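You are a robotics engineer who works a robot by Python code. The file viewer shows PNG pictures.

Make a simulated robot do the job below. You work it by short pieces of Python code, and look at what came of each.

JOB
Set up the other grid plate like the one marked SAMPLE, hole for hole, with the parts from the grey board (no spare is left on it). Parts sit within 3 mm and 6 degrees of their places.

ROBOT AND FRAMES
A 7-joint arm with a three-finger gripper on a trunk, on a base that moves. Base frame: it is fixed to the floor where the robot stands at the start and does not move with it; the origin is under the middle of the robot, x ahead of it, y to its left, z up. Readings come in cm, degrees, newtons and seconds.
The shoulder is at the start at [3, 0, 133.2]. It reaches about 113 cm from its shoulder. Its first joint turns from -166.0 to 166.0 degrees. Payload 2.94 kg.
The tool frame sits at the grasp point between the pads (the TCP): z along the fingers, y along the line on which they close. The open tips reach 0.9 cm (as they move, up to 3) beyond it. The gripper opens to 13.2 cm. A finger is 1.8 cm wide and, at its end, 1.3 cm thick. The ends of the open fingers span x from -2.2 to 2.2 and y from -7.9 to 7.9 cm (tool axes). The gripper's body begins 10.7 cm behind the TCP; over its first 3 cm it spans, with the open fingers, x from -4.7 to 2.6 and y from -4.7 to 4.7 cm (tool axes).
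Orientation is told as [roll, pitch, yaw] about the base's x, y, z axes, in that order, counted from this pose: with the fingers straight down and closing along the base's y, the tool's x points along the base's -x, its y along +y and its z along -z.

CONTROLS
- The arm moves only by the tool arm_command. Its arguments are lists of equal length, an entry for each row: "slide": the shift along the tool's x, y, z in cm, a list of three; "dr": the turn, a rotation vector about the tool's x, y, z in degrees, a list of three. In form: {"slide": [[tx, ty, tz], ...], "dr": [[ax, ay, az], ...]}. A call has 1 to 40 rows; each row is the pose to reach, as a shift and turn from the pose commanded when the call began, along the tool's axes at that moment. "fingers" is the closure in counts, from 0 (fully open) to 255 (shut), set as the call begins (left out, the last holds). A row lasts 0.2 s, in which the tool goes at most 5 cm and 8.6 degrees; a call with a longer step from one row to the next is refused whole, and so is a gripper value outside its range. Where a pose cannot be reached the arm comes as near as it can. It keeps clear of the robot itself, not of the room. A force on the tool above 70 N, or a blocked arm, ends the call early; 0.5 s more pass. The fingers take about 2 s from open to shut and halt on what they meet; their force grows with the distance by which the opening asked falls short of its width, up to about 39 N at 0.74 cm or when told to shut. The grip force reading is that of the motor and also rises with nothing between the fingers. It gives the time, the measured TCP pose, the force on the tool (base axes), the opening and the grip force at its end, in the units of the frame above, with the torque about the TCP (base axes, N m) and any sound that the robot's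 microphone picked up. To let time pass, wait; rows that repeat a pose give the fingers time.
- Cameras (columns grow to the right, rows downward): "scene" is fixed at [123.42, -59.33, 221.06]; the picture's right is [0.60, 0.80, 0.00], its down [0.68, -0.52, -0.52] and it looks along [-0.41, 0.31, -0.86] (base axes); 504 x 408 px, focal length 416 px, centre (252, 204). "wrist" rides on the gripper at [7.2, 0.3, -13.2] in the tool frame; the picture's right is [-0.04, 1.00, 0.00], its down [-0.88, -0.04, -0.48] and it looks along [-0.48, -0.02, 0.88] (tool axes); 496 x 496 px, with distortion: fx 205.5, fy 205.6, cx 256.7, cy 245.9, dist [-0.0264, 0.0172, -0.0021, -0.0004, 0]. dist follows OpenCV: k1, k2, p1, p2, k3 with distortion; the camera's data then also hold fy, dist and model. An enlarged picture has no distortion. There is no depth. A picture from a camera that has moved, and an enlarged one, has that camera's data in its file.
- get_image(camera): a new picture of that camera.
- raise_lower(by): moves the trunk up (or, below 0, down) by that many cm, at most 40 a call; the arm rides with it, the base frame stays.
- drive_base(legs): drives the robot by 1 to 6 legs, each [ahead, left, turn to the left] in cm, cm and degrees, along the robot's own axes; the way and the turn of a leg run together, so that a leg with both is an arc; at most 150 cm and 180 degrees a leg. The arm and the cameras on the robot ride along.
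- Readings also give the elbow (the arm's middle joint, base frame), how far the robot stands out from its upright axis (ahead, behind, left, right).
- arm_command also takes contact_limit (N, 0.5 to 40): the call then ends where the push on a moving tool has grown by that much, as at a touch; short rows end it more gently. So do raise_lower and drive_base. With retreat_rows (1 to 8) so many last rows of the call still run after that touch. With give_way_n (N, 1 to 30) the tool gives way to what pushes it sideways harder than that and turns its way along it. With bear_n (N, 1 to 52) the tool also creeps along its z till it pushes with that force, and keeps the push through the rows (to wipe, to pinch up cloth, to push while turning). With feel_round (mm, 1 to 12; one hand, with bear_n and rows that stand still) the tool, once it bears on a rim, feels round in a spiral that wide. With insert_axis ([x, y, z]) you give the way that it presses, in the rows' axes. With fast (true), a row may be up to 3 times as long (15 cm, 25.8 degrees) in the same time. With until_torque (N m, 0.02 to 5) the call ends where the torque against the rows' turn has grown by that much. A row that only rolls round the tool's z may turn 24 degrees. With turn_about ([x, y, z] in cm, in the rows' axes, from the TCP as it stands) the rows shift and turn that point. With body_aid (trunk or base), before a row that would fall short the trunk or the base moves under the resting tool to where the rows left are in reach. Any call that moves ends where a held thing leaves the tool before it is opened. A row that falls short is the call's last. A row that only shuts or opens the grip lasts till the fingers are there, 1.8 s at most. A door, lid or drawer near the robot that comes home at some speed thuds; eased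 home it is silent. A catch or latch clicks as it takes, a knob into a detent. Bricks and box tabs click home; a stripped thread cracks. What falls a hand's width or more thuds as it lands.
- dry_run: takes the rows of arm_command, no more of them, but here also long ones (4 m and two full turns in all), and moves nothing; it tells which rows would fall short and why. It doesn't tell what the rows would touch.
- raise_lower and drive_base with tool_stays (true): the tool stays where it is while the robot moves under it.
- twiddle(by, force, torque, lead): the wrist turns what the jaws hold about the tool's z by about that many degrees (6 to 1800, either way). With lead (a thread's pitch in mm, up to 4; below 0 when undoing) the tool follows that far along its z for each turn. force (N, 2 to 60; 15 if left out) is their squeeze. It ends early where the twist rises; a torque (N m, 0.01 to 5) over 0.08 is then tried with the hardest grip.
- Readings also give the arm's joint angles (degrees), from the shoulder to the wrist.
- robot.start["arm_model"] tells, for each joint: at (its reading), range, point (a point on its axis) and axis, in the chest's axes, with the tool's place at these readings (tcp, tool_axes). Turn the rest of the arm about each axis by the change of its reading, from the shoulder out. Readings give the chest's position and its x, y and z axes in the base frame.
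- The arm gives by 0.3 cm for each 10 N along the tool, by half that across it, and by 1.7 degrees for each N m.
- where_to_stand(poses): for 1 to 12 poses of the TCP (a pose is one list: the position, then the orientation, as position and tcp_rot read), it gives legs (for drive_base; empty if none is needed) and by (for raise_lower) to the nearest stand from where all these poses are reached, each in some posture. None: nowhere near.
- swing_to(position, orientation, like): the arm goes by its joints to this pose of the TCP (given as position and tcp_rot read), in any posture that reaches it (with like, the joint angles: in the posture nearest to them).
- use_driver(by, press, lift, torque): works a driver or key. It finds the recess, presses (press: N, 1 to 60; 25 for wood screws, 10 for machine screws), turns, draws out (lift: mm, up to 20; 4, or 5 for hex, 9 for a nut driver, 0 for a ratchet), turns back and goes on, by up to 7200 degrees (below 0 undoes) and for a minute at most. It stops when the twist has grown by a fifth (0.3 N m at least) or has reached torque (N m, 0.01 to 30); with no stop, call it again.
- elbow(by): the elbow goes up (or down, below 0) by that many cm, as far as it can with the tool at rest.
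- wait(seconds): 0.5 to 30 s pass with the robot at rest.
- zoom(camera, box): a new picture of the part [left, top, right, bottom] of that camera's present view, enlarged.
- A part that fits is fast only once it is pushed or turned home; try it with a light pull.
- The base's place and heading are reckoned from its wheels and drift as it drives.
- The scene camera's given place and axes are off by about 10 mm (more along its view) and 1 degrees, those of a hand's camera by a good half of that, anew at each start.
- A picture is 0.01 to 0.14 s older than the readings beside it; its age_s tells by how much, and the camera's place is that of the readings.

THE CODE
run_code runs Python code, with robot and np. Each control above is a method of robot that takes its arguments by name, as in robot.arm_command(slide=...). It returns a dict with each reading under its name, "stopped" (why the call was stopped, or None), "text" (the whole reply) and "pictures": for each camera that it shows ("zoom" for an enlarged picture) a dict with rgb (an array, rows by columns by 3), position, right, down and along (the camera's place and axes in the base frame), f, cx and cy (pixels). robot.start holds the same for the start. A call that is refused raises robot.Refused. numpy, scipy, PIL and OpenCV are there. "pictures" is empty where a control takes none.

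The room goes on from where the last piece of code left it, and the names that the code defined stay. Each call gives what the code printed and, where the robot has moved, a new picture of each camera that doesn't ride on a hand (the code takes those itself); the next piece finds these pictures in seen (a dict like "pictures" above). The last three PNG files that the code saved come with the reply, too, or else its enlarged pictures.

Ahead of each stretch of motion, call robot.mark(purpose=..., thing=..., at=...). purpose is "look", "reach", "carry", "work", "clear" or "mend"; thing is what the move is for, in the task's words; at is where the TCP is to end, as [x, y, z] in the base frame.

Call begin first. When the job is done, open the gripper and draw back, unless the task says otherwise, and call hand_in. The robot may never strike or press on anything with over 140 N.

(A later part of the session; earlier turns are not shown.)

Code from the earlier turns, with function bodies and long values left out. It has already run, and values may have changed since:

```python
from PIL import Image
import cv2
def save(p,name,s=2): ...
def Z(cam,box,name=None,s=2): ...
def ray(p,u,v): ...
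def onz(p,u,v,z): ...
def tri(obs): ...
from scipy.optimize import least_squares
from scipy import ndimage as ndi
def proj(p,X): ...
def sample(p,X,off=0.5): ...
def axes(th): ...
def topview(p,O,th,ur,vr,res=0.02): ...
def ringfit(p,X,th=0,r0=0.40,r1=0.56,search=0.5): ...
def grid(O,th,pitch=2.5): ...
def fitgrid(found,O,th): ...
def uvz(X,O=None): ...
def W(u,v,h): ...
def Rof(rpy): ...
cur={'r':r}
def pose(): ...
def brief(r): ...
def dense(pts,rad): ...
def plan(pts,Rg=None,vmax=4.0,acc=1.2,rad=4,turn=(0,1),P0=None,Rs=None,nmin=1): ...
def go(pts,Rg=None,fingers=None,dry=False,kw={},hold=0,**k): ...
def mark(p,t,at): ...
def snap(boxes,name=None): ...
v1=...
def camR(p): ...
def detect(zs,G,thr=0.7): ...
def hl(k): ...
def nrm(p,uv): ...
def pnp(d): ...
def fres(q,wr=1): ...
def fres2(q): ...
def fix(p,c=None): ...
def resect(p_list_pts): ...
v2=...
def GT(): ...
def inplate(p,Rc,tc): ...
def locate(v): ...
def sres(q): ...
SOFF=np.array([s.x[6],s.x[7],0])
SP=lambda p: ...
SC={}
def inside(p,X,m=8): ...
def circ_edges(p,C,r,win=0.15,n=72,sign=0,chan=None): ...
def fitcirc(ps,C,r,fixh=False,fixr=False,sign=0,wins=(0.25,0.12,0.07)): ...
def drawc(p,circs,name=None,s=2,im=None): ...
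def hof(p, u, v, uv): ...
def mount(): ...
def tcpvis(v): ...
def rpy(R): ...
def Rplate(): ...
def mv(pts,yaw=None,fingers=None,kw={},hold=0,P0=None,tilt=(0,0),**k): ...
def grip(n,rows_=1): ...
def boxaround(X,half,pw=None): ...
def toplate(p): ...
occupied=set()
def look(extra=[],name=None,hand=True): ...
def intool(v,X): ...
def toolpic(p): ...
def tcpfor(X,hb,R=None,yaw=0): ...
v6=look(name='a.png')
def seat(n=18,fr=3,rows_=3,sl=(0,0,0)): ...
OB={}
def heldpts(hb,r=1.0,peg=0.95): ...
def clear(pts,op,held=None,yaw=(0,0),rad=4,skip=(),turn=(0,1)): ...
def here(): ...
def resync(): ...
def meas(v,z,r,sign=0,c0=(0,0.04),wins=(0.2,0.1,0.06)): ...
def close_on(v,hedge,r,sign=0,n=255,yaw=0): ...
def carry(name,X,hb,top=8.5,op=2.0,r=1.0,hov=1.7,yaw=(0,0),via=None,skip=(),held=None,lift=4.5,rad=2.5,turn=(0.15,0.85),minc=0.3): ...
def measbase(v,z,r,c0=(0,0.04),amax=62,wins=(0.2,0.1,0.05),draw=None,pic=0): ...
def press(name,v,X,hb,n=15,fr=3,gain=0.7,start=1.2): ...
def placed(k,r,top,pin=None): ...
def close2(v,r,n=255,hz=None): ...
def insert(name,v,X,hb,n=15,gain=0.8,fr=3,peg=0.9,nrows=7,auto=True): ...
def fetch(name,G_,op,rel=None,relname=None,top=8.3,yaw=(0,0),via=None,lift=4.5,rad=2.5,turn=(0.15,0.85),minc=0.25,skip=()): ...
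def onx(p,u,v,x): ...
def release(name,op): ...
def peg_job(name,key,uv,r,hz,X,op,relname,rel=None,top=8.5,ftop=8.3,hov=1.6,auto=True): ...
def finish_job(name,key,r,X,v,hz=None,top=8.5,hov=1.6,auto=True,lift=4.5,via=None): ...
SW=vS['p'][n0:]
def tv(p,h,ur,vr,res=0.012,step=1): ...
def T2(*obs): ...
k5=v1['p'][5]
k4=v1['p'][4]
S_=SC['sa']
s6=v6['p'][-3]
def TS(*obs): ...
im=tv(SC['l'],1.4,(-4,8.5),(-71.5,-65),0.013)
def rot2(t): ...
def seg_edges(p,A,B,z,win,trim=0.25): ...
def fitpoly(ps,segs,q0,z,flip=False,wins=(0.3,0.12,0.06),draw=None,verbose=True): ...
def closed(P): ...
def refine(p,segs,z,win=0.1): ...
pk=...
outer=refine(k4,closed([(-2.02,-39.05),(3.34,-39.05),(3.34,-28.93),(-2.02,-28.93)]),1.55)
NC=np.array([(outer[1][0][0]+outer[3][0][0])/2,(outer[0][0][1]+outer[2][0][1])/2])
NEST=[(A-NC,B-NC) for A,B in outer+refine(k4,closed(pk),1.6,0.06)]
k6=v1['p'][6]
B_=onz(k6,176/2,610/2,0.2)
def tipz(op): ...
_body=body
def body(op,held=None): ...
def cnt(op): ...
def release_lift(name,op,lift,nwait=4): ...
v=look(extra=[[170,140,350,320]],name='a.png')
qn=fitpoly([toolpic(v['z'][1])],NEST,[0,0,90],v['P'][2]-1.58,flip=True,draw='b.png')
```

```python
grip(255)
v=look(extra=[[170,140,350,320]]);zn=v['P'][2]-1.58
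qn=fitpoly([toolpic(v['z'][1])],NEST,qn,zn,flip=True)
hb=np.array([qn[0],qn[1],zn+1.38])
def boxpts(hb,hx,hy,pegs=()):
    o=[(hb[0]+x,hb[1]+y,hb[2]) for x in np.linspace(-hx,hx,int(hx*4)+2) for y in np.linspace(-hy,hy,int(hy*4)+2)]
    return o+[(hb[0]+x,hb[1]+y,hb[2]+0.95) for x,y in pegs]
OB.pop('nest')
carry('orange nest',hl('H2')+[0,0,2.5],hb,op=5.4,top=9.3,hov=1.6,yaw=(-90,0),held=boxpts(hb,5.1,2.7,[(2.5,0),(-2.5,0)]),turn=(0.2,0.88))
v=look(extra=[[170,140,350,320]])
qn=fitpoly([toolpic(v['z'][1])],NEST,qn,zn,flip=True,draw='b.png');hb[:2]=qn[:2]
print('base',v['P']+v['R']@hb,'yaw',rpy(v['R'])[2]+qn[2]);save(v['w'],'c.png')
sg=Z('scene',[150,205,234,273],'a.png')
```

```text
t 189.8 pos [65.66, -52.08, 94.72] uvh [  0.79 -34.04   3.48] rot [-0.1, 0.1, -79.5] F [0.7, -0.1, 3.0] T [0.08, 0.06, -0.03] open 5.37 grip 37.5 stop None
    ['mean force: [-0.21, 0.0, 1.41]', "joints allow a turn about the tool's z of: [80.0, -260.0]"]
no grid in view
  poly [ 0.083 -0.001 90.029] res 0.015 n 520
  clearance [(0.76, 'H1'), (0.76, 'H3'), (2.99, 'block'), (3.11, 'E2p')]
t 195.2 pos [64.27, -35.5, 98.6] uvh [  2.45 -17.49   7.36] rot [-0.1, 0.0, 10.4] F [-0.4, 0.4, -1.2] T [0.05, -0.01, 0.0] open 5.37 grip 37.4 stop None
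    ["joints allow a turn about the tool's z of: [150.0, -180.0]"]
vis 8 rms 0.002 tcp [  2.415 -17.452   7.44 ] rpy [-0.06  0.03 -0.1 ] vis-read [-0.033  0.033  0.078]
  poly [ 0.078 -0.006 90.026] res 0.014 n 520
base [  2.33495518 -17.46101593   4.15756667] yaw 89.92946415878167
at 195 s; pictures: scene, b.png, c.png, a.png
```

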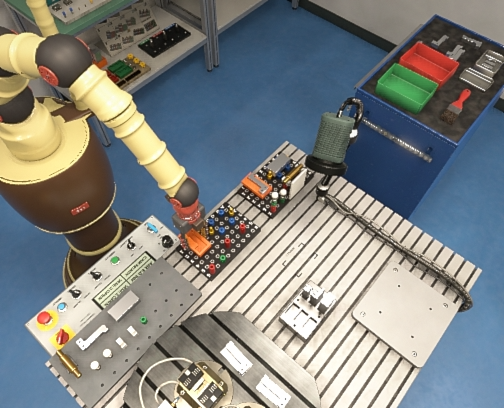

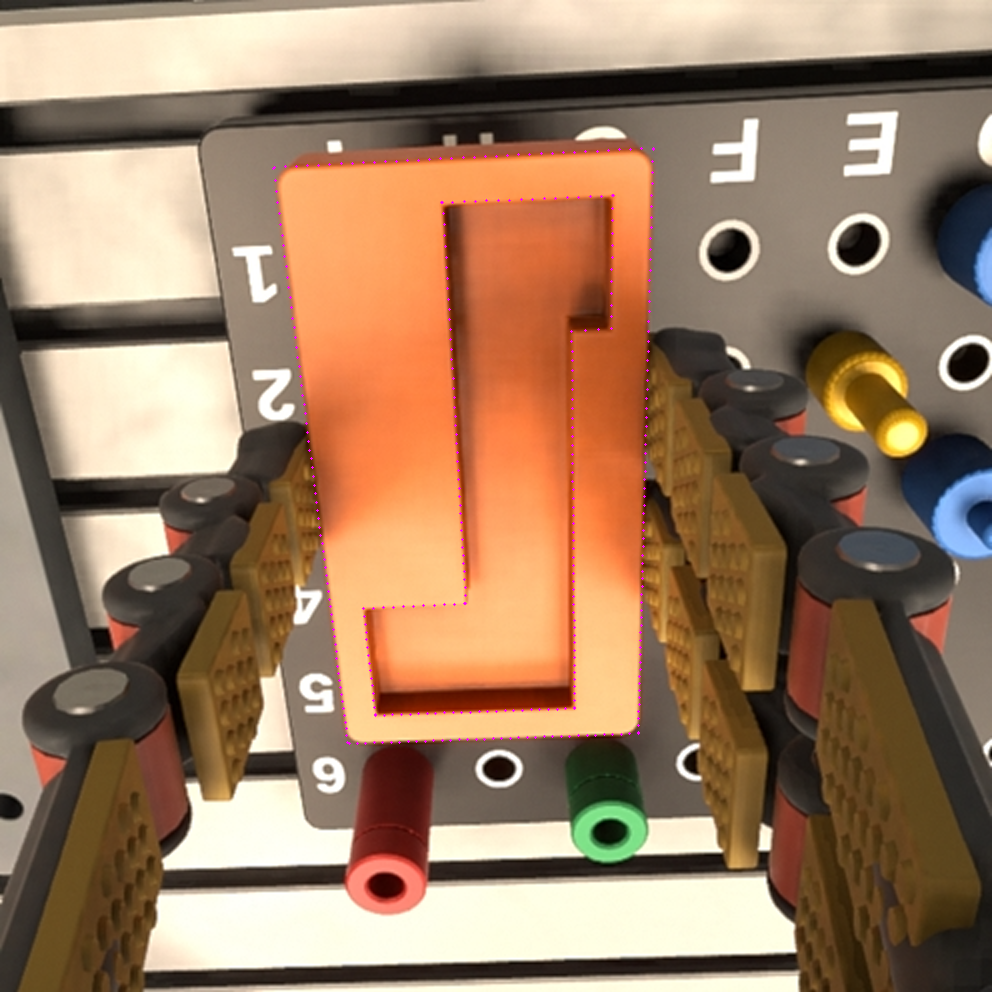

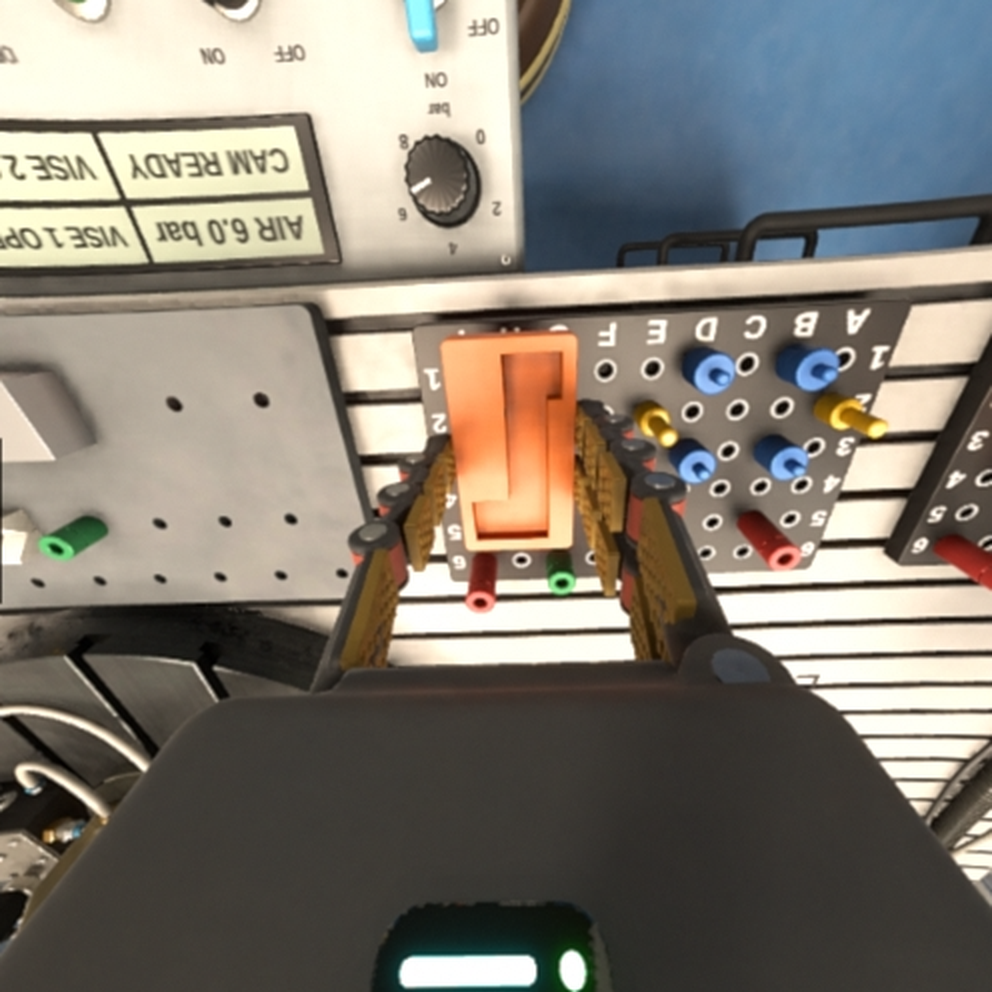

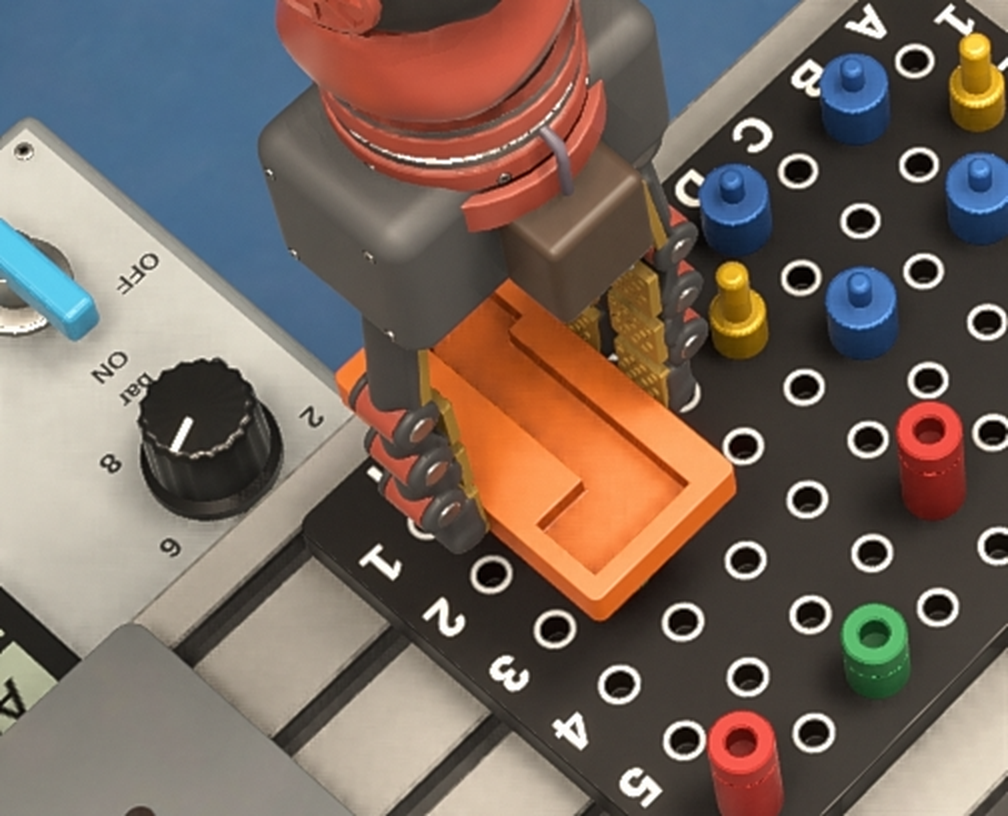

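```python
print([onz(v['pw'],a_/2,b_/2,0.2).round(2) for a_,b_ in((174,404),(262,400))])
def fitpolyz(ps,segs,q,z,flip=False,span=0.25):
    best=None
    M=np.diag([-1.,1]) if flip else np.eye(2);tf=lambda q,P:q[:2]+M@rot2(q[2])@np.array(P,float)
    q=fitpoly(ps,segs,q,z,flip=flip,verbose=False)
    E=[]
    for p in ps:
        for i,(A,B) in enumerate(segs):
            Y=seg_edges(p,tf(q,A),tf(q,B),z,0.08)
            if len(Y):E.append((i,p['position'],np.c_[Y,np.full(len(Y),z)]-p['position']))
    def res(x):
        o=[]
        for i,C,D in E:
            Y=(C+D*((x[3]-C[2])/D[:,2])[:,None])[:,:2];A,B=tf(x,segs[i][0]),tf(x,segs[i][1]);d=(B-A)/np.linalg.norm(B-A);o.append((Y-A)@np.array([d[1],-d[0]]))
        return np.concatenate(o)
    s=least_squares(res,np.r_[q,z],loss='cauchy',f_scale=0.015);print('  polyz',s.x.round(3),'res %.3f'%np.median(abs(s.fun)));return s.x
x_=fitpolyz([toolpic(v['z'][1])],NEST,qn,zn,flip=True)
hb=np.array([x_[0],x_[1],x_[3]+1.38]);qn=x_[:3];zn=x_[3]
v=insert('orange nest',v,hl('H2')+[0,0,2.5],hb,auto=False,nrows=8)
```

```text
[array([  0.62, -36.44,   0.2 ]), array([  0.62, -31.4 ,   0.2 ])]
  polyz [ 0.04  -0.006 90.011  1.974] res 0.007
  base [  2.373 -17.462   4.086]
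t 197.0 pos [64.42, -35.57, 97.1] uvh [  2.58 -17.58   5.86] rot [-0.1, 0.1, 10.4] F [-4.9, -1.1, 15.2] T [-0.01, 0.18, -0.03] open 5.37 grip 37.5 stop None
    ['mean force: [-2.16, -0.48, 10.42]', "joints allow a turn about the tool's z of: [150.0, -180.0]"]
no grid in view
  base [  2.538 -17.593   2.509]
at 197 s; pictures: scene, a.png
```

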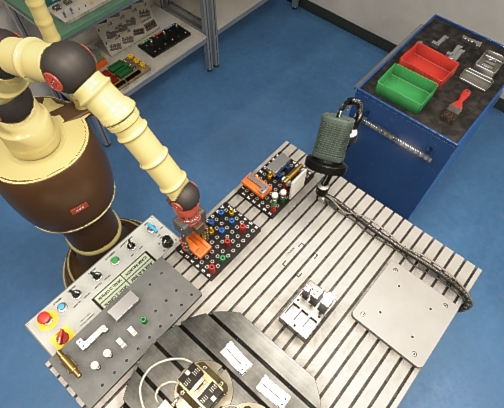

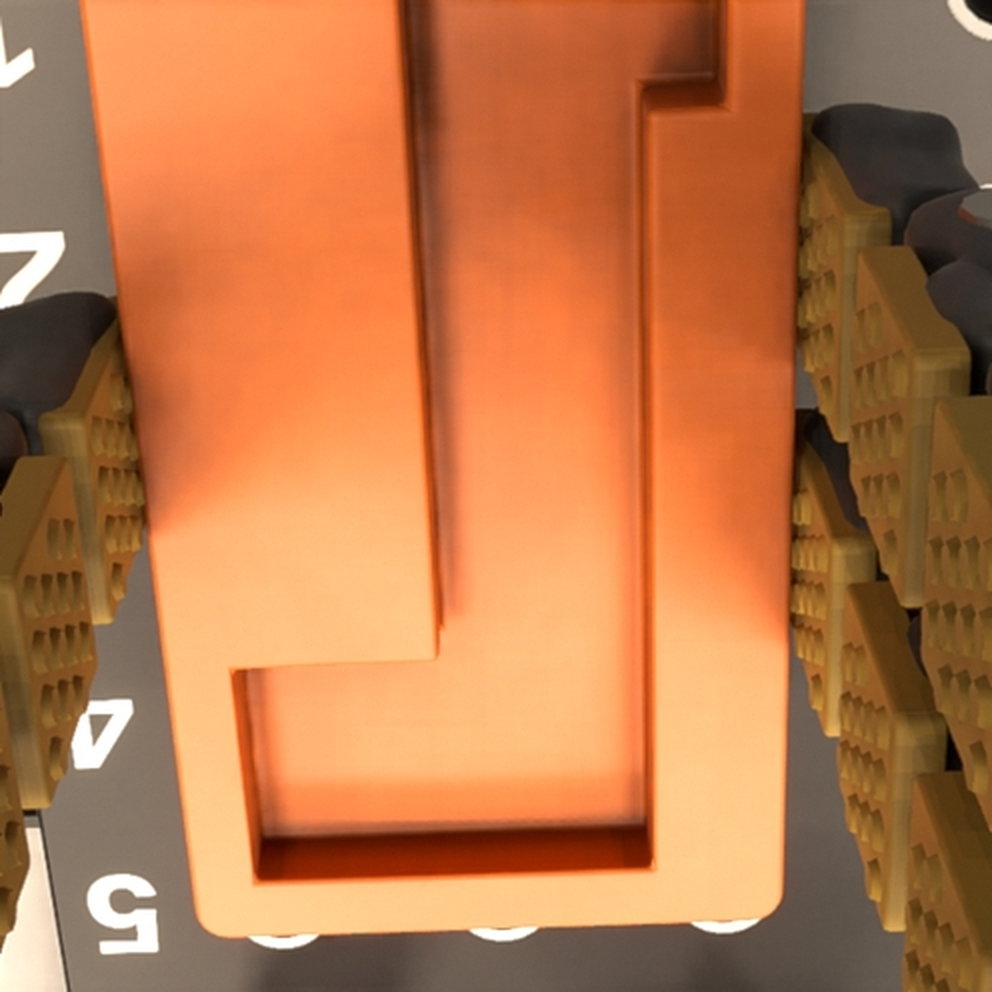

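```python
OB['nestP']=(2.5,-17.5,5.09,2.69,3.9,0)
for k in('H2','G1','G2','G3','H4','G4','I1','I2','I3'):pass
bl=refine(k5,closed([(-1.43,-50.95),(2.72,-50.95),(2.72,-42.04),(-1.43,-42.04)]),2.6);print(np.round(bl,3).tolist())
BC=np.array([(bl[1][0][0]+bl[3][0][0])/2,(bl[0][0][1]+bl[2][0][1])/2]);BLK=[(A-BC,B-BC) for A,B in bl];print(BC)
fitpolyz([k5,SC['k']],BLK,[*BC,0],2.6)
fitpoly([S_],BLK,[2.5,26,0],4.4)
release('orange nest',6.4)
fetch('block',[BC[0],BC[1],4.4],5.5,top=9.3,lift=3.5,yaw=(0,-90),turn=(0.15,0.8),minc=-1)
v=look(extra=[[170,140,350,320]])
xb=fitpolyz([toolpic(v['z'][1])],BLK,[0,0,90],v['P'][2]-2.6,flip=True);fitpoly([toolpic(v['z'][1])],BLK,xb[:3],xb[3],flip=True,draw='b.png')
```

```text
[[[-1.43, -51.01], [2.72, -51.01]], [[2.71, -50.95], [2.71, -42.04]], [[2.72, -42.045], [-1.43, -42.045]], [[-1.435, -42.04], [-1.435, -50.95]]]
[  0.6375 -46.5275]
  polyz [  0.644 -46.502   0.086   2.634] res 0.009
  poly [ 2.488 26.029  0.242] res 0.019 n 244
t 197.9 pos [64.4, -35.56, 97.13] uvh [  2.57 -17.57   5.89] rot [-0.2, 0.1, 10.4] F [-0.5, 0.0, 0.5] T [0.03, -0.03, 0.01] open 6.42 grip 0.0 stop None
    ["joints allow a turn about the tool's z of: [150.0, -180.0]"]
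no grid in view
  clearance [(0.0, 'nestP'), (0.66, 'block'), (1.84, 'H3'), (1.85, 'H1')]
t 202.9 pos [67.72, -64.35, 95.6] uvh [  0.58 -46.48   4.36] rot [0.0, -0.2, -79.4] F [0.6, -0.5, -0.9] T [0.02, -0.01, -0.03] open 5.5 grip 0.0 stop None
    ["joints allow a turn about the tool's z of: [90.0, -240.0]"]
no grid in view
  polyz [ 0.001 -0.036 90.033  1.778] res 0.007
  poly [ 0.001 -0.036 90.033] res 0.005 n 244
at 203 s; pictures: scene, c.png, b.png
```

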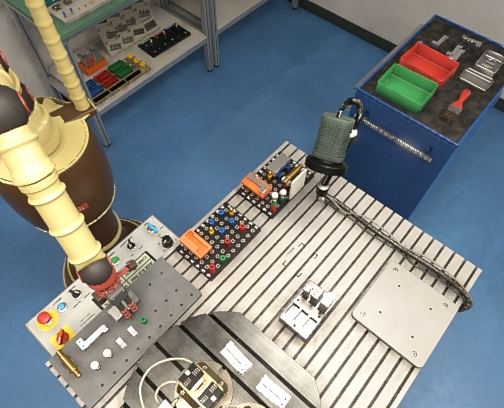

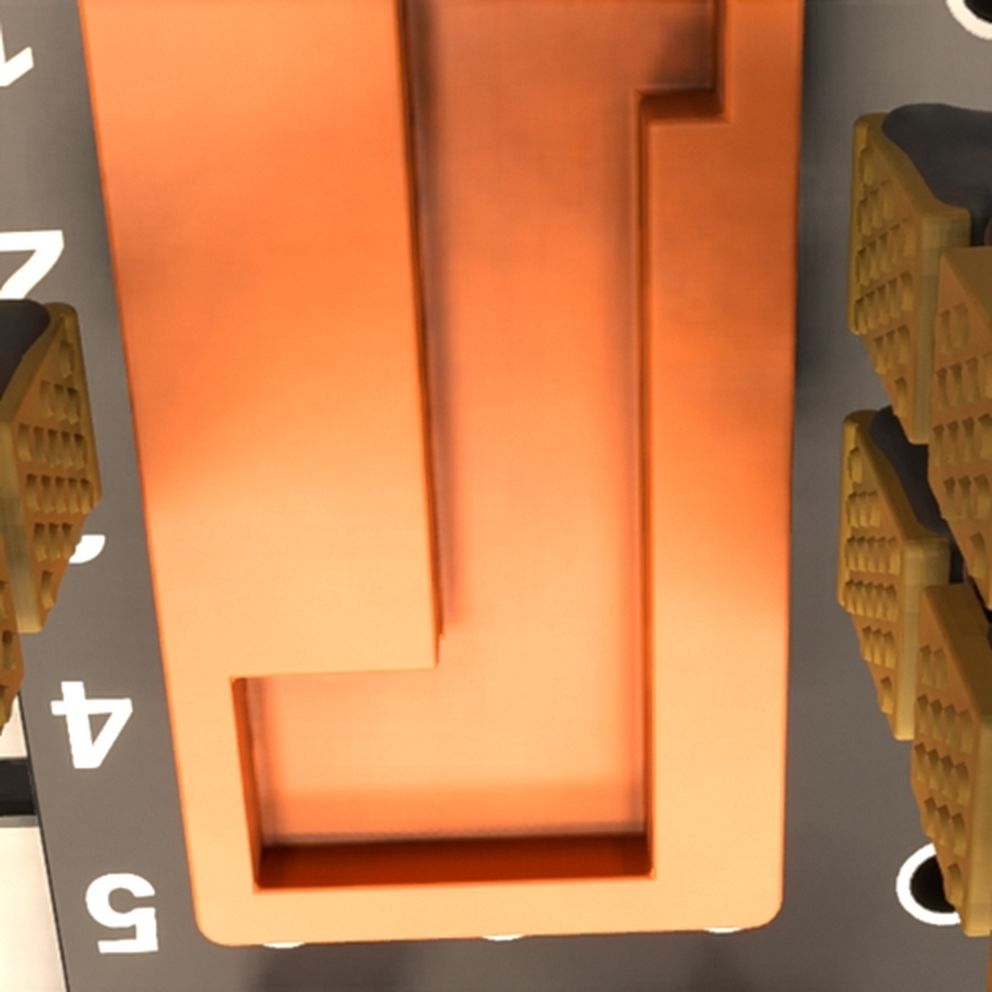

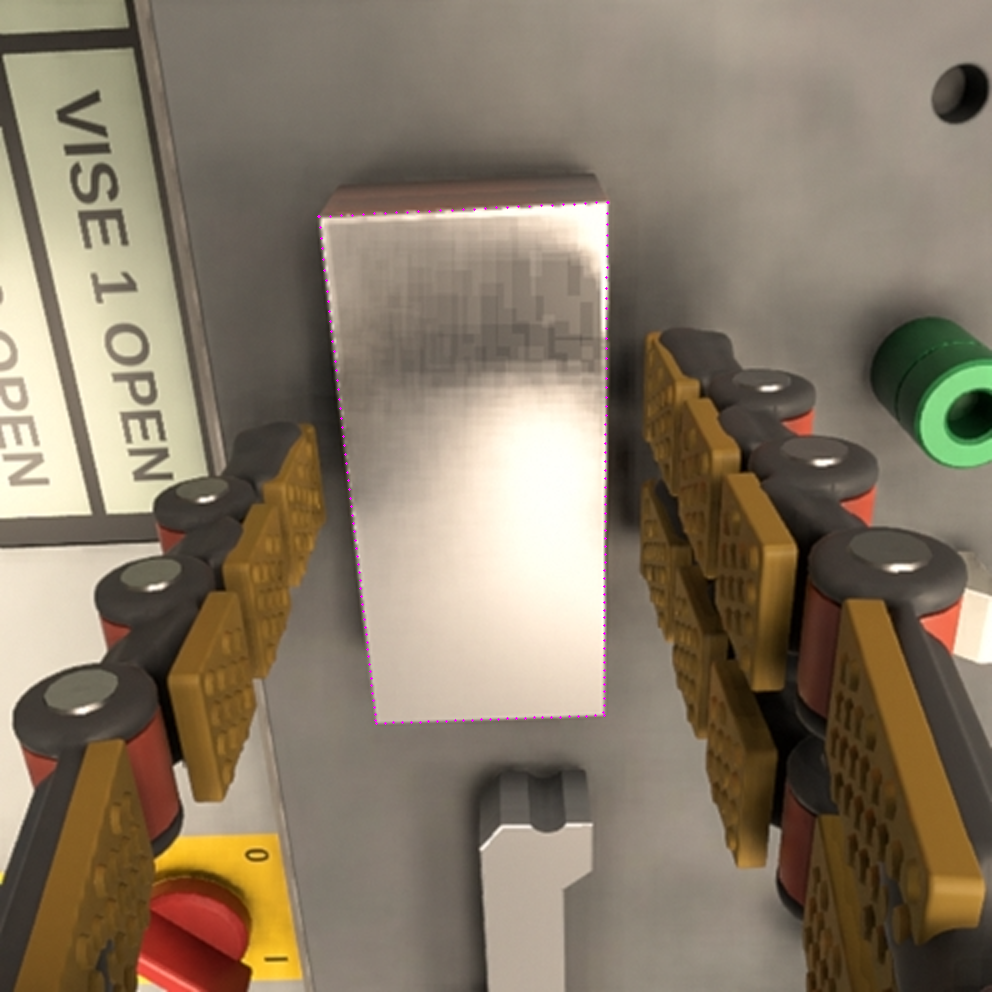

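```python
sn=SP(Z('scene',[165,205,249,273]));fitpoly([sn],NEST,[2.5,-17.5,90],3.88,draw='a.png');fitpolyz([sn],NEST,[2.5,-17.5,90],3.88)
grip(255)
v=look(extra=[[170,140,350,320]])
xb=fitpolyz([toolpic(v['z'][1])],BLK,xb[:3],xb[3],flip=True);hb=np.array([xb[0],xb[1],xb[3]+2.4])
OB.pop('block')
carry('block',hl('C2')+[0,0,2.0],hb,op=4.15,top=10.0,hov=2.45,yaw=(-90,-90),held=boxpts(hb,4.5,2.1),rad=2.0)
v=look(extra=[[170,140,350,320]])
xb=fitpolyz([toolpic(v['z'][1])],BLK,xb[:3],xb[3],flip=True);hb=np.array([xb[0],xb[1],xb[3]+2.4]);fitpoly([toolpic(v['z'][1])],BLK,xb[:3],xb[3],flip=True,draw='b.png')
print('base',v['P']+v['R']@hb,'yaw',rpy(v['R'])[2]+xb[2]);save(v['w'],'c.png')
```

```text
poly [  2.574 -17.57   90.032] res 0.010 n 520
  polyz [  2.628 -17.606  90.038   4.011] res 0.008
t 205.0 pos [67.71, -64.3, 95.6] uvh [  0.58 -46.43   4.36] rot [-0.2, -0.2, -79.4] F [-0.1, 0.3, 0.7] T [-0.06, 0.02, -0.02] open 4.15 grip 38.5 stop None
    ['mean force: [-0.06, 0.08, -0.1]', "joints allow a turn about the tool's z of: [90.0, -240.0]"]
no grid in view
  polyz [ 0.021 -0.009 90.113  1.747] res 0.007
  clearance [(0.76, 'A2p'), (0.76, 'E2p'), (1.45, 'B1p'), (1.45, 'B3p')]
t 208.7 pos [62.26, -23.18, 99.82] uvh [ 2.72 -5.01  8.58] rot [-0.1, -0.1, -79.4] F [0.1, 0.2, -2.4] T [0.0, 0.05, 0.02] open 4.15 grip 37.6 stop None
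    ["joints allow a turn about the tool's z of: [50.0, -280.0]"]
no grid in view
  polyz [ 0.002 -0.01  90.107  1.764] res 0.007
  poly [ 0.001 -0.01  90.104] res 0.005 n 244
base [ 2.70230914 -5.0108169   4.41815145] yaw 0.1957685064146517
at 209 s; pictures: scene, a.png, b.png, c.png
```

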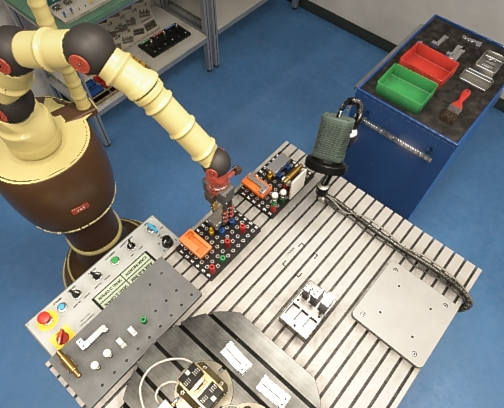

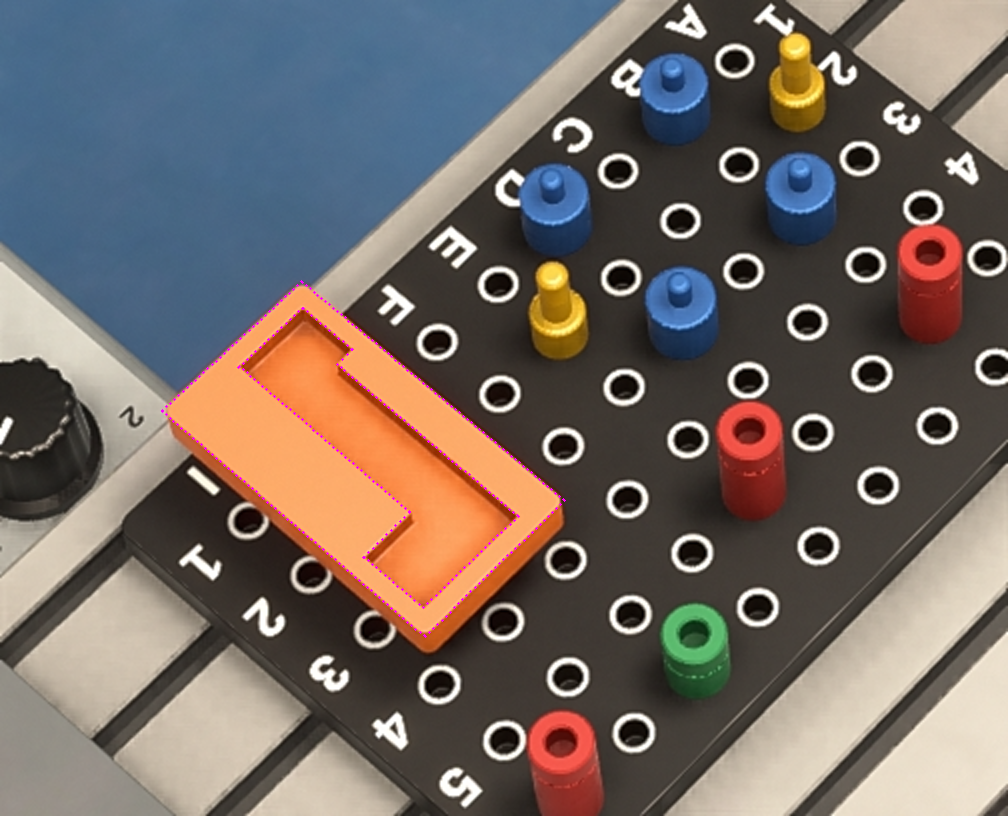

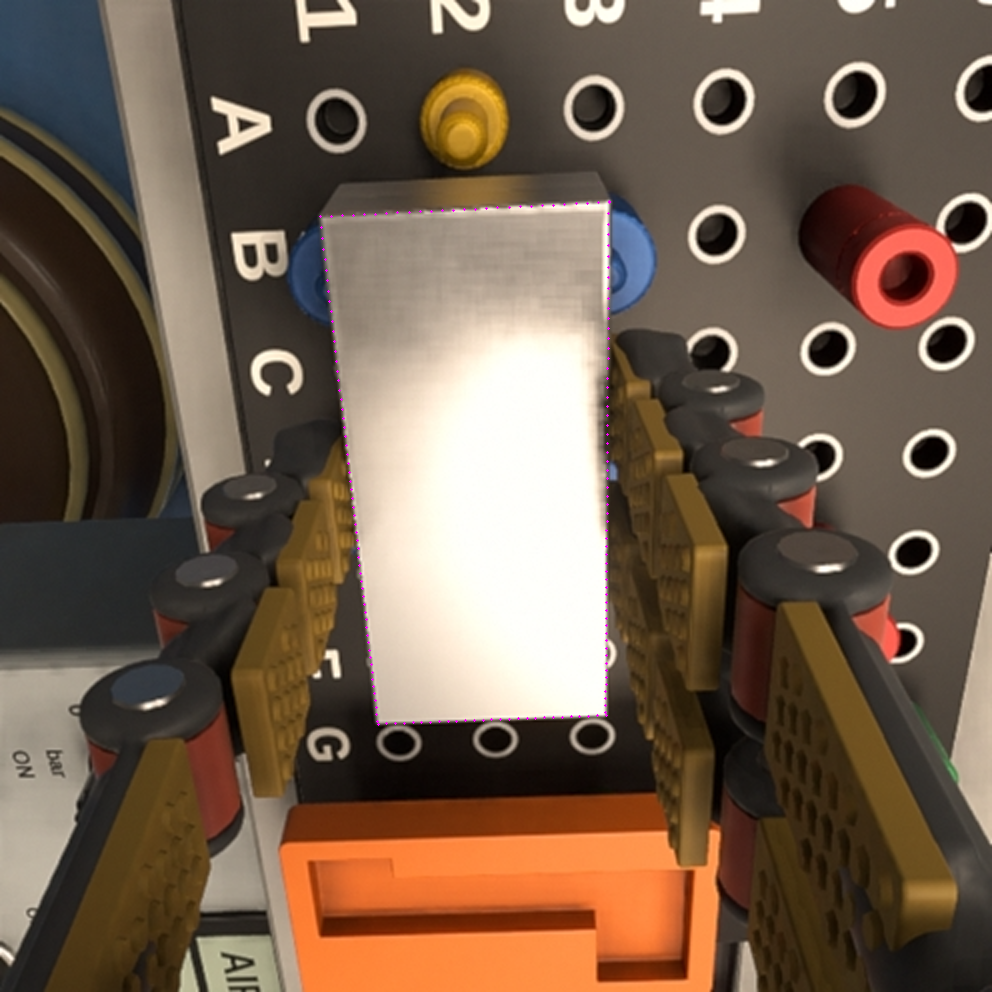

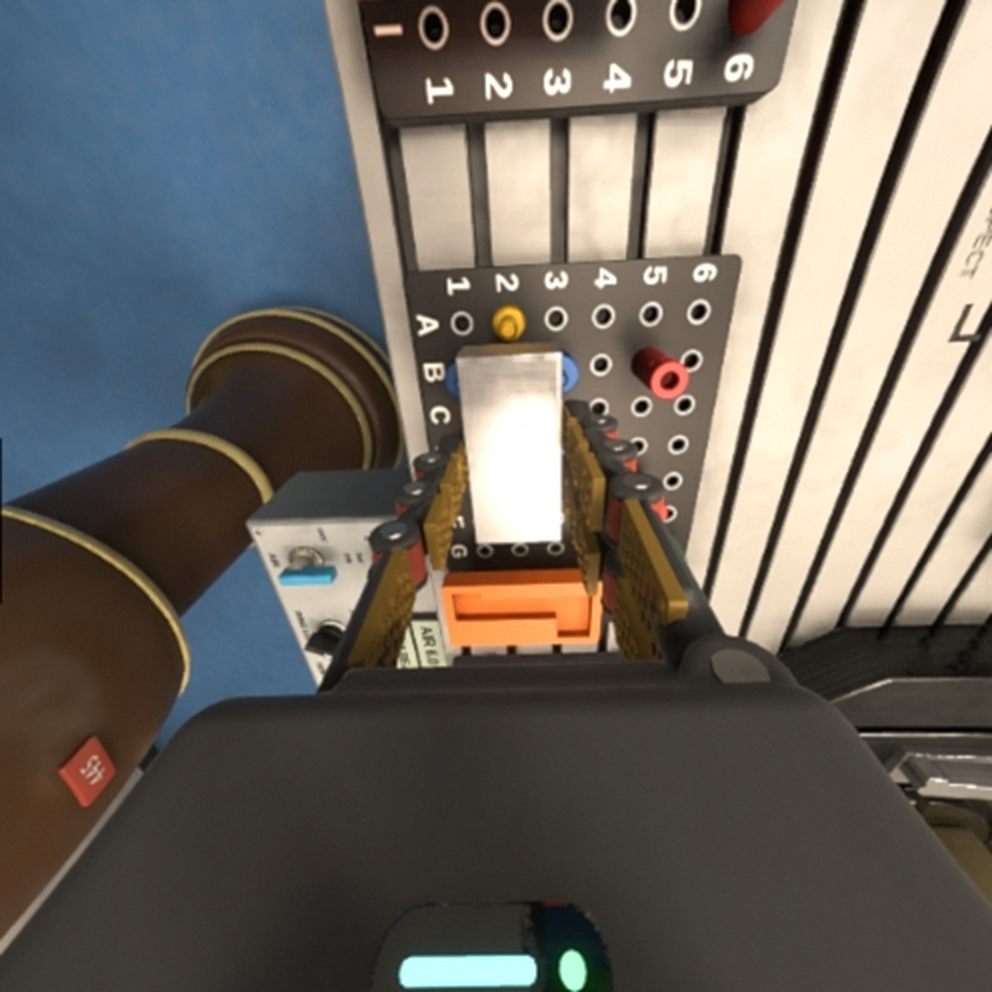

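```python
print(len(v['d']),[x[0] for x in v['d']],len(v['z']))
def relocate(v,thr=0.72):
    v['d']=[]
    ks=[k for k in grid(np.zeros(3),0) if k not in occupied]
    for p in v['z']:
        pp=toplate(p)
        for k in ks:
            if (hl(k)-pp['position'])@pp['along']<3: continue
            r_=ringfit(pp,hl(k),search=0.45)
            if r_ and r_[1]>thr and 18<min(r_[2]) and max(r_[2])<478: v['d'].append((k,p,r_[2],r_[1]))
    kk=set(x[0] for x in v['d'])
    if len(kk)<6 or len(set(k[0] for k in kk))<2 or len(set(k[1] for k in kk))<2: print('few holes',kk);return False
    for it in range(3):
        _,_,e_=pnp(v['d']);n_=np.linalg.norm(e_,axis=1);v['d']=[x for x,y in zip(v['d'],n_) if y<max(3*np.median(n_),1e-4)]
    rms=locate(v);v['P'],v['R']=tcpvis(v);v['ok']=True;v['pw']=inplate(v['w'],v['Rc'],v['tc'])
    print('vis',len(v['d']),'rms %.3f'%rms,'tcp',v['P'].round(3),'rpy',rpy(v['R']).round(2),'vis-read',(v['P']-uvz(v['r']['position'])).round(3));return True
relocate(v);print([(x[0],round(float(x[3]),2)) for x in v['d']])
print('base',v['P']+v['R']@hb,'yaw',rpy(v['R'])[2]+xb[2])
```

```text
15 ['A1', 'A3', 'A5', 'A6', 'D6', 'E6', 'D6', 'E6', 'A1', 'A5', 'A6', 'D6', 'E6', 'D6', 'E6'] 6
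vis 39 rms 0.012 tcp [ 2.597 -5.005  8.534] rpy [ -0.02   0.03 -89.95] vis-read [-0.123 -0.    -0.048]
[('A1', 0.88), ('A3', 0.82), ('A4', 0.81), ('A5', 0.82), ('B4', 0.8), ('C5', 0.79), ('C6', 0.81), ('D6', 0.82), ('E6', 0.85), ('A1', 0.86), ('A3', 0.8), ('A4', 0.8), ('A5', 0.81), ('A6', 0.81), ('B4', 0.78), ('C5', 0.77), ('C6', 0.8), ('D6', 0.8), ('E6', 0.84), ('B4', 0.78), ('C5', 0.77), ('C6', 0.8), ('D6', 0.81), ('E6', 0.84), ('A1', 0.86), ('A3', 0.8), ('A4', 0.79), ('A5', 0.81), ('A6', 0.81), ('B4', 0.78), ('C5', 0.77), ('C6', 0.8), ('D6', 0.81), ('E6', 0.83), ('B4', 0.78), ('C5', 0.77), ('C6', 0.8), ('D6', 0.8), ('E6', 0.83)]
base [ 2.58463034 -5.00169246  4.36988756] yaw 0.15686695996443234
at 209 s; pictures: none, as the robot has not moved
```

```python
_look=look
def look(extra=[],name=None):
    import io,contextlib
    with contextlib.redirect_stdout(io.StringIO()): v=_look(extra=extra,name=name)
    if not relocate(v):
        v['ok']=False;v['p']=[toplate(p) for p in v['z']];v['P']=uvz(cur['r']['position']);v['R']=Rplate().T@pose()[1]
    return v
v=insert('block',v,hl('C2')+[0,0,2.0],hb,n=10,auto=False,nrows=11)
v['z'].append(Z('wrist',[170,140,350,320]))
xb2=fitpolyz([toolpic(v['z'][-1])],BLK,xb[:3],xb[3],flip=True);save(v['z'][-1],'b.png')
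sg=Z('scene',[180,185,264,253],'c.png')
```

```text
base [ 2.585 -5.002  4.37 ]
t 211.1 pos [62.2, -23.17, 97.46] uvh [ 2.66 -4.98  6.22] rot [-0.2, -0.2, -79.4] F [-1.9, -1.2, 5.9] T [-0.1, 0.12, 0.02] open 4.15 grip 38.3 stop None
    ['mean force: [-1.06, -0.29, 2.73]', "joints allow a turn about the tool's z of: [50.0, -280.0]"]
vis 32 rms 0.013 tcp [ 2.545 -4.994  6.155] rpy [ -0.11  -0.03 -89.96] vis-read [-0.117 -0.01  -0.067]
  base [ 2.527 -4.995  1.991]
  polyz [ 0.006 -0.011 90.124  1.765] res 0.006
at 211 s; pictures: scene, a.png, b.png, c.png
```

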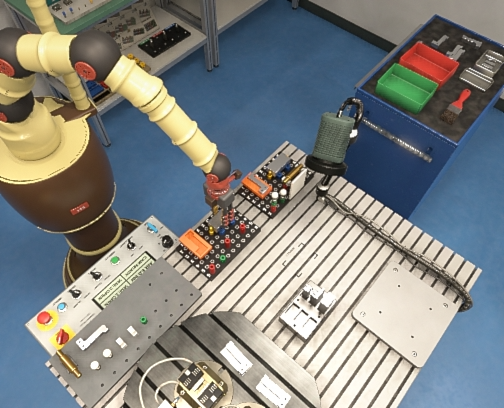

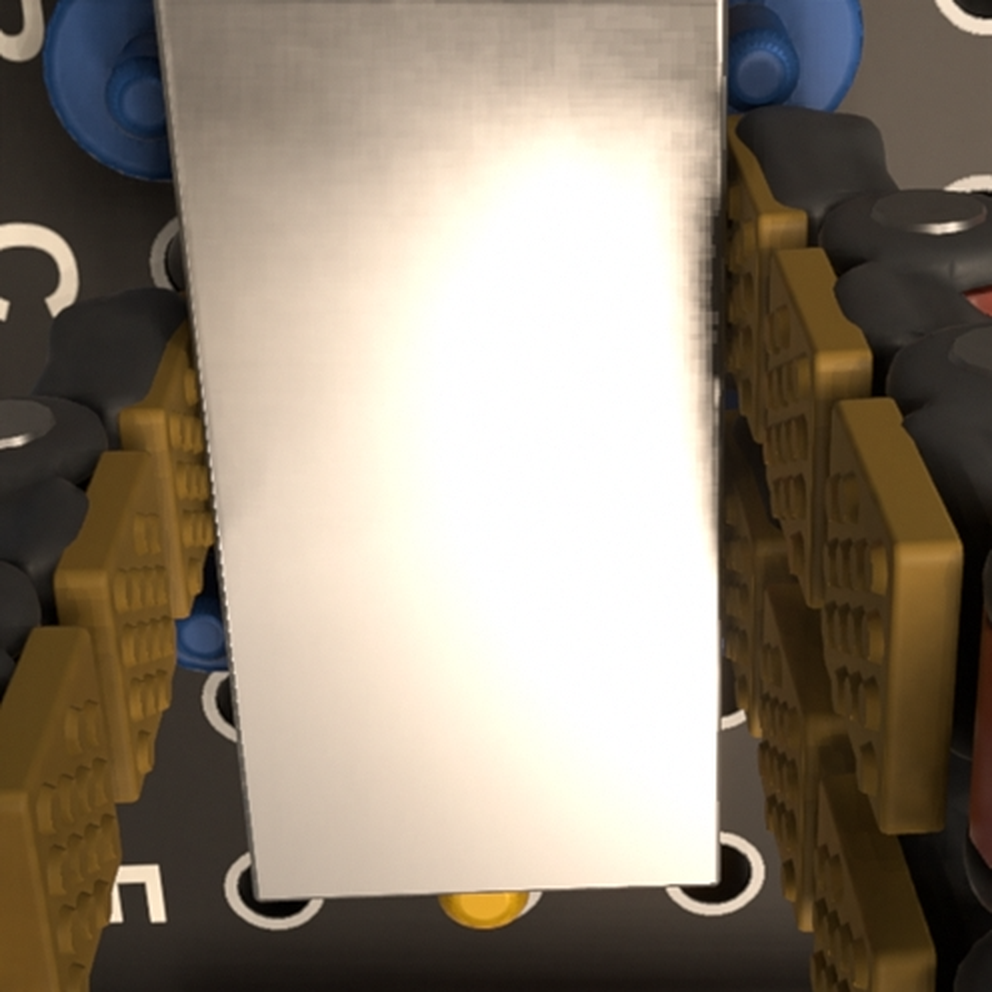

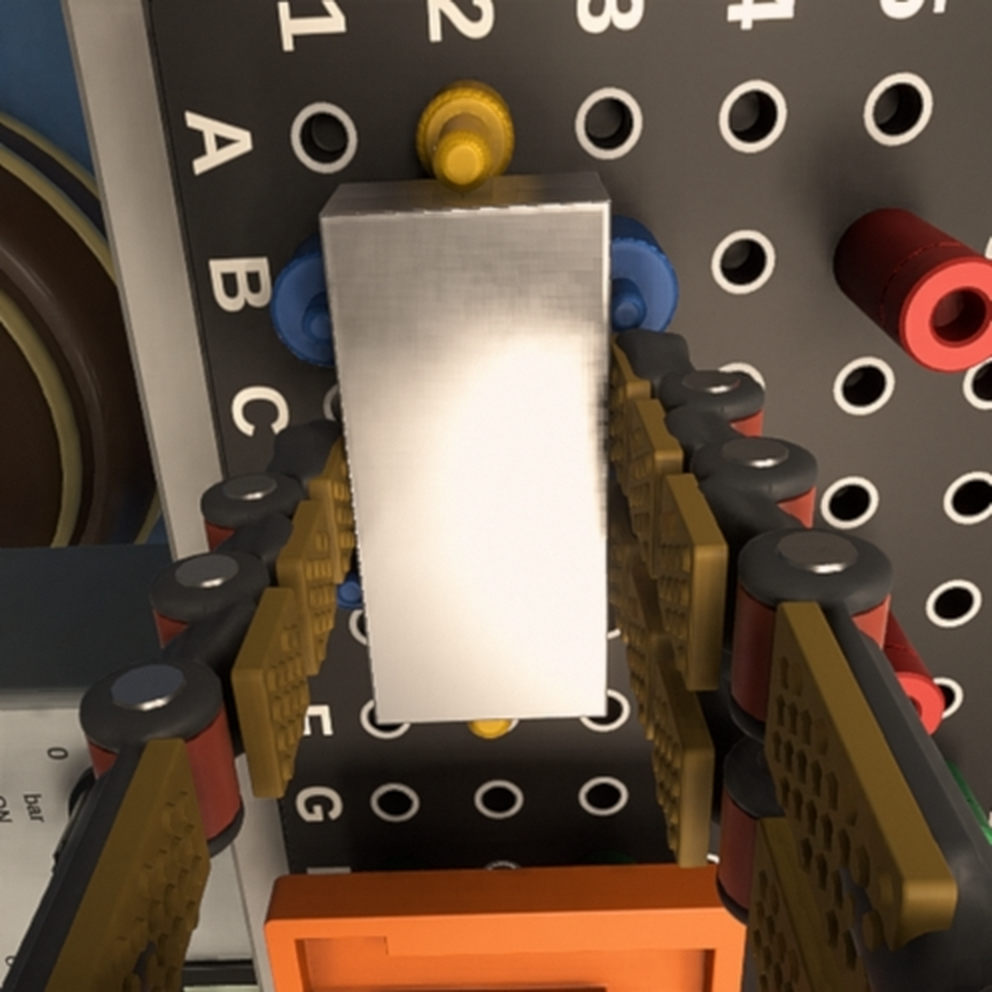

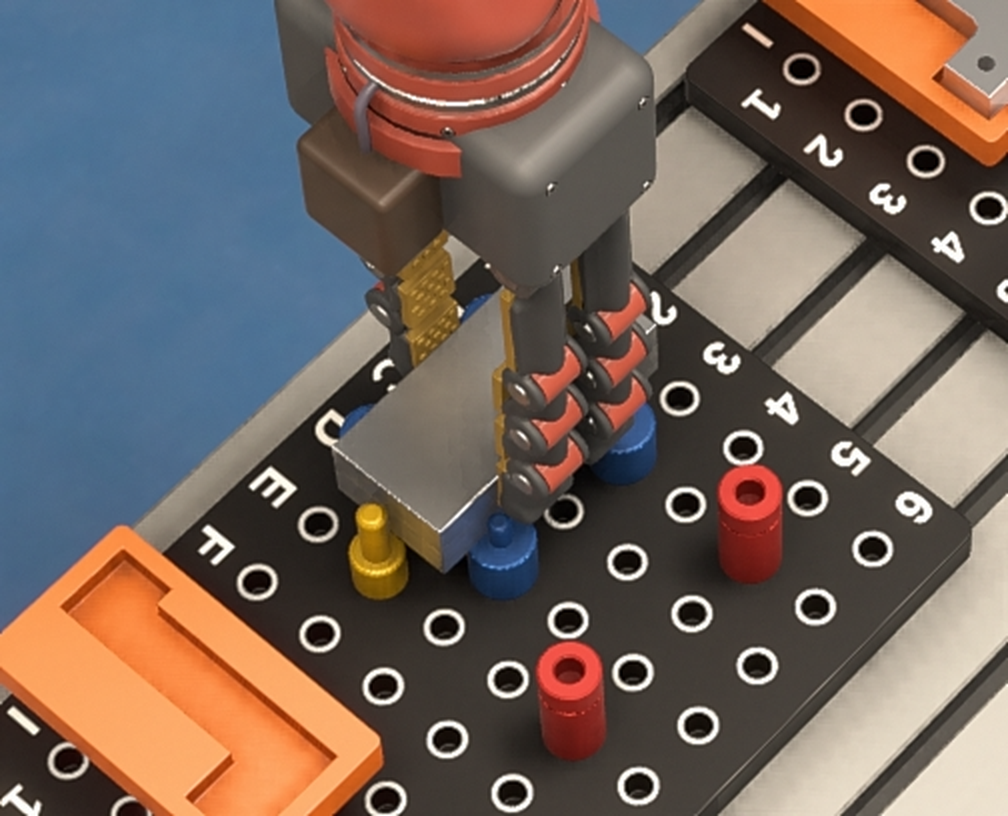

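```python
OB['blockP']=(2.5,-5,2.08,4.47,4.4,0)
lv=[onz(k6,a_/2,b_/2,1.94)[:2] for a_,b_ in ((83,217),(204,212),(262,326),(307,358),(724,342),(780,377),(832,516),(750,519),(698,477),(228,494))]
print(np.round(lv,2).tolist())
sg_=[s_ for i,s_ in enumerate(closed(lv)) if i not in (2,5)]+[(lv[5],lv[5]+(lv[6]-lv[5])*0.28),(lv[5]+(lv[6]-lv[5])*0.72,lv[6])]
LC=np.array([1.16,-58.9]);LEV=[(A-LC,B-LC) for A,B in refine(k6,sg_,1.94,0.07)]
xl=fitpolyz([k6,SC['l']],LEV,[*LC,0],1.94)
q0=np.array([6.05,-18.71+31])-rot2(90)@(np.array([-0.67,-62.08])-LC)
xs=fitpolyz([S_,s6,SW[0]],LEV,[*q0,90],4.95);fitpoly([s6],LEV,xs[:3],xs[3],draw='a.png')
release_lift('block',5.3,3.0)
fetch('lever',[LC[0],LC[1],3.95],3.0,top=9.3,lift=0.3,yaw=(-90,-90))
v=look(extra=[[170,140,350,320]])
xv=fitpolyz([toolpic(v['z'][1])],LEV,[0,0,90],v['P'][2]-1.94,flip=True);fitpoly([toolpic(v['z'][1])],LEV,xv[:3],xv[3],flip=True,draw='b.png')
```

```text
[[-1.49, -62.85], [-1.49, -61.14], [-0.12, -61.13], [0.29, -60.71], [0.31, -54.7], [0.77, -54.11], [2.56, -54.16], [2.55, -55.38], [1.98, -55.88], [1.96, -62.86]]
  polyz [  1.165 -58.958   0.037   1.878] res 0.008
  polyz [ 2.926 14.107 90.086  4.961] res 0.013
  poly [ 2.891 14.106 90.053] res 0.010 n 190
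t 213.2 pos [62.26, -23.24, 100.12] uvh [ 2.71 -5.06  8.88] rot [0.1, 0.2, -79.4] F [-0.3, -0.6, 0.1] T [0.02, -0.08, 0.0] open 5.33 grip 0.0 stop None
    ["joints allow a turn about the tool's z of: [50.0, -280.0]"]
vis 41 rms 0.013 tcp [ 2.597 -5.035  8.983] rpy [  0.23   0.28 -89.97] vis-read [-0.111  0.029  0.1  ]
  clearance [(0.0, 'lever'), (1.58, 'blockP'), (2.4, 'nestP'), (2.61, 's0')]
Traceback (most recent call last):
  File "code55", line 11, in <module>
    fetch('lever',[LC[0],LC[1],3.95],3.0,top=9.3,lift=0.3,yaw=(-90,-90))
    ~~~~~^^^^^^^^^^^^^^^^^^^^^^^^^^^^^^^^^^^^^^^^^^^^^^^^^^^^^^^^^^^^^^^
  File "code36", line 13, in fetch
    c_=clear([P_]+path,op,yaw=yaw,rad=rad,turn=turn,skip=skip);print('  clearance',c_);assert c_[0][0]>minc
                                                                                              ^^^^^^^^^^^^^
AssertionError
at 213 s; pictures: scene, a.png, c.png
```

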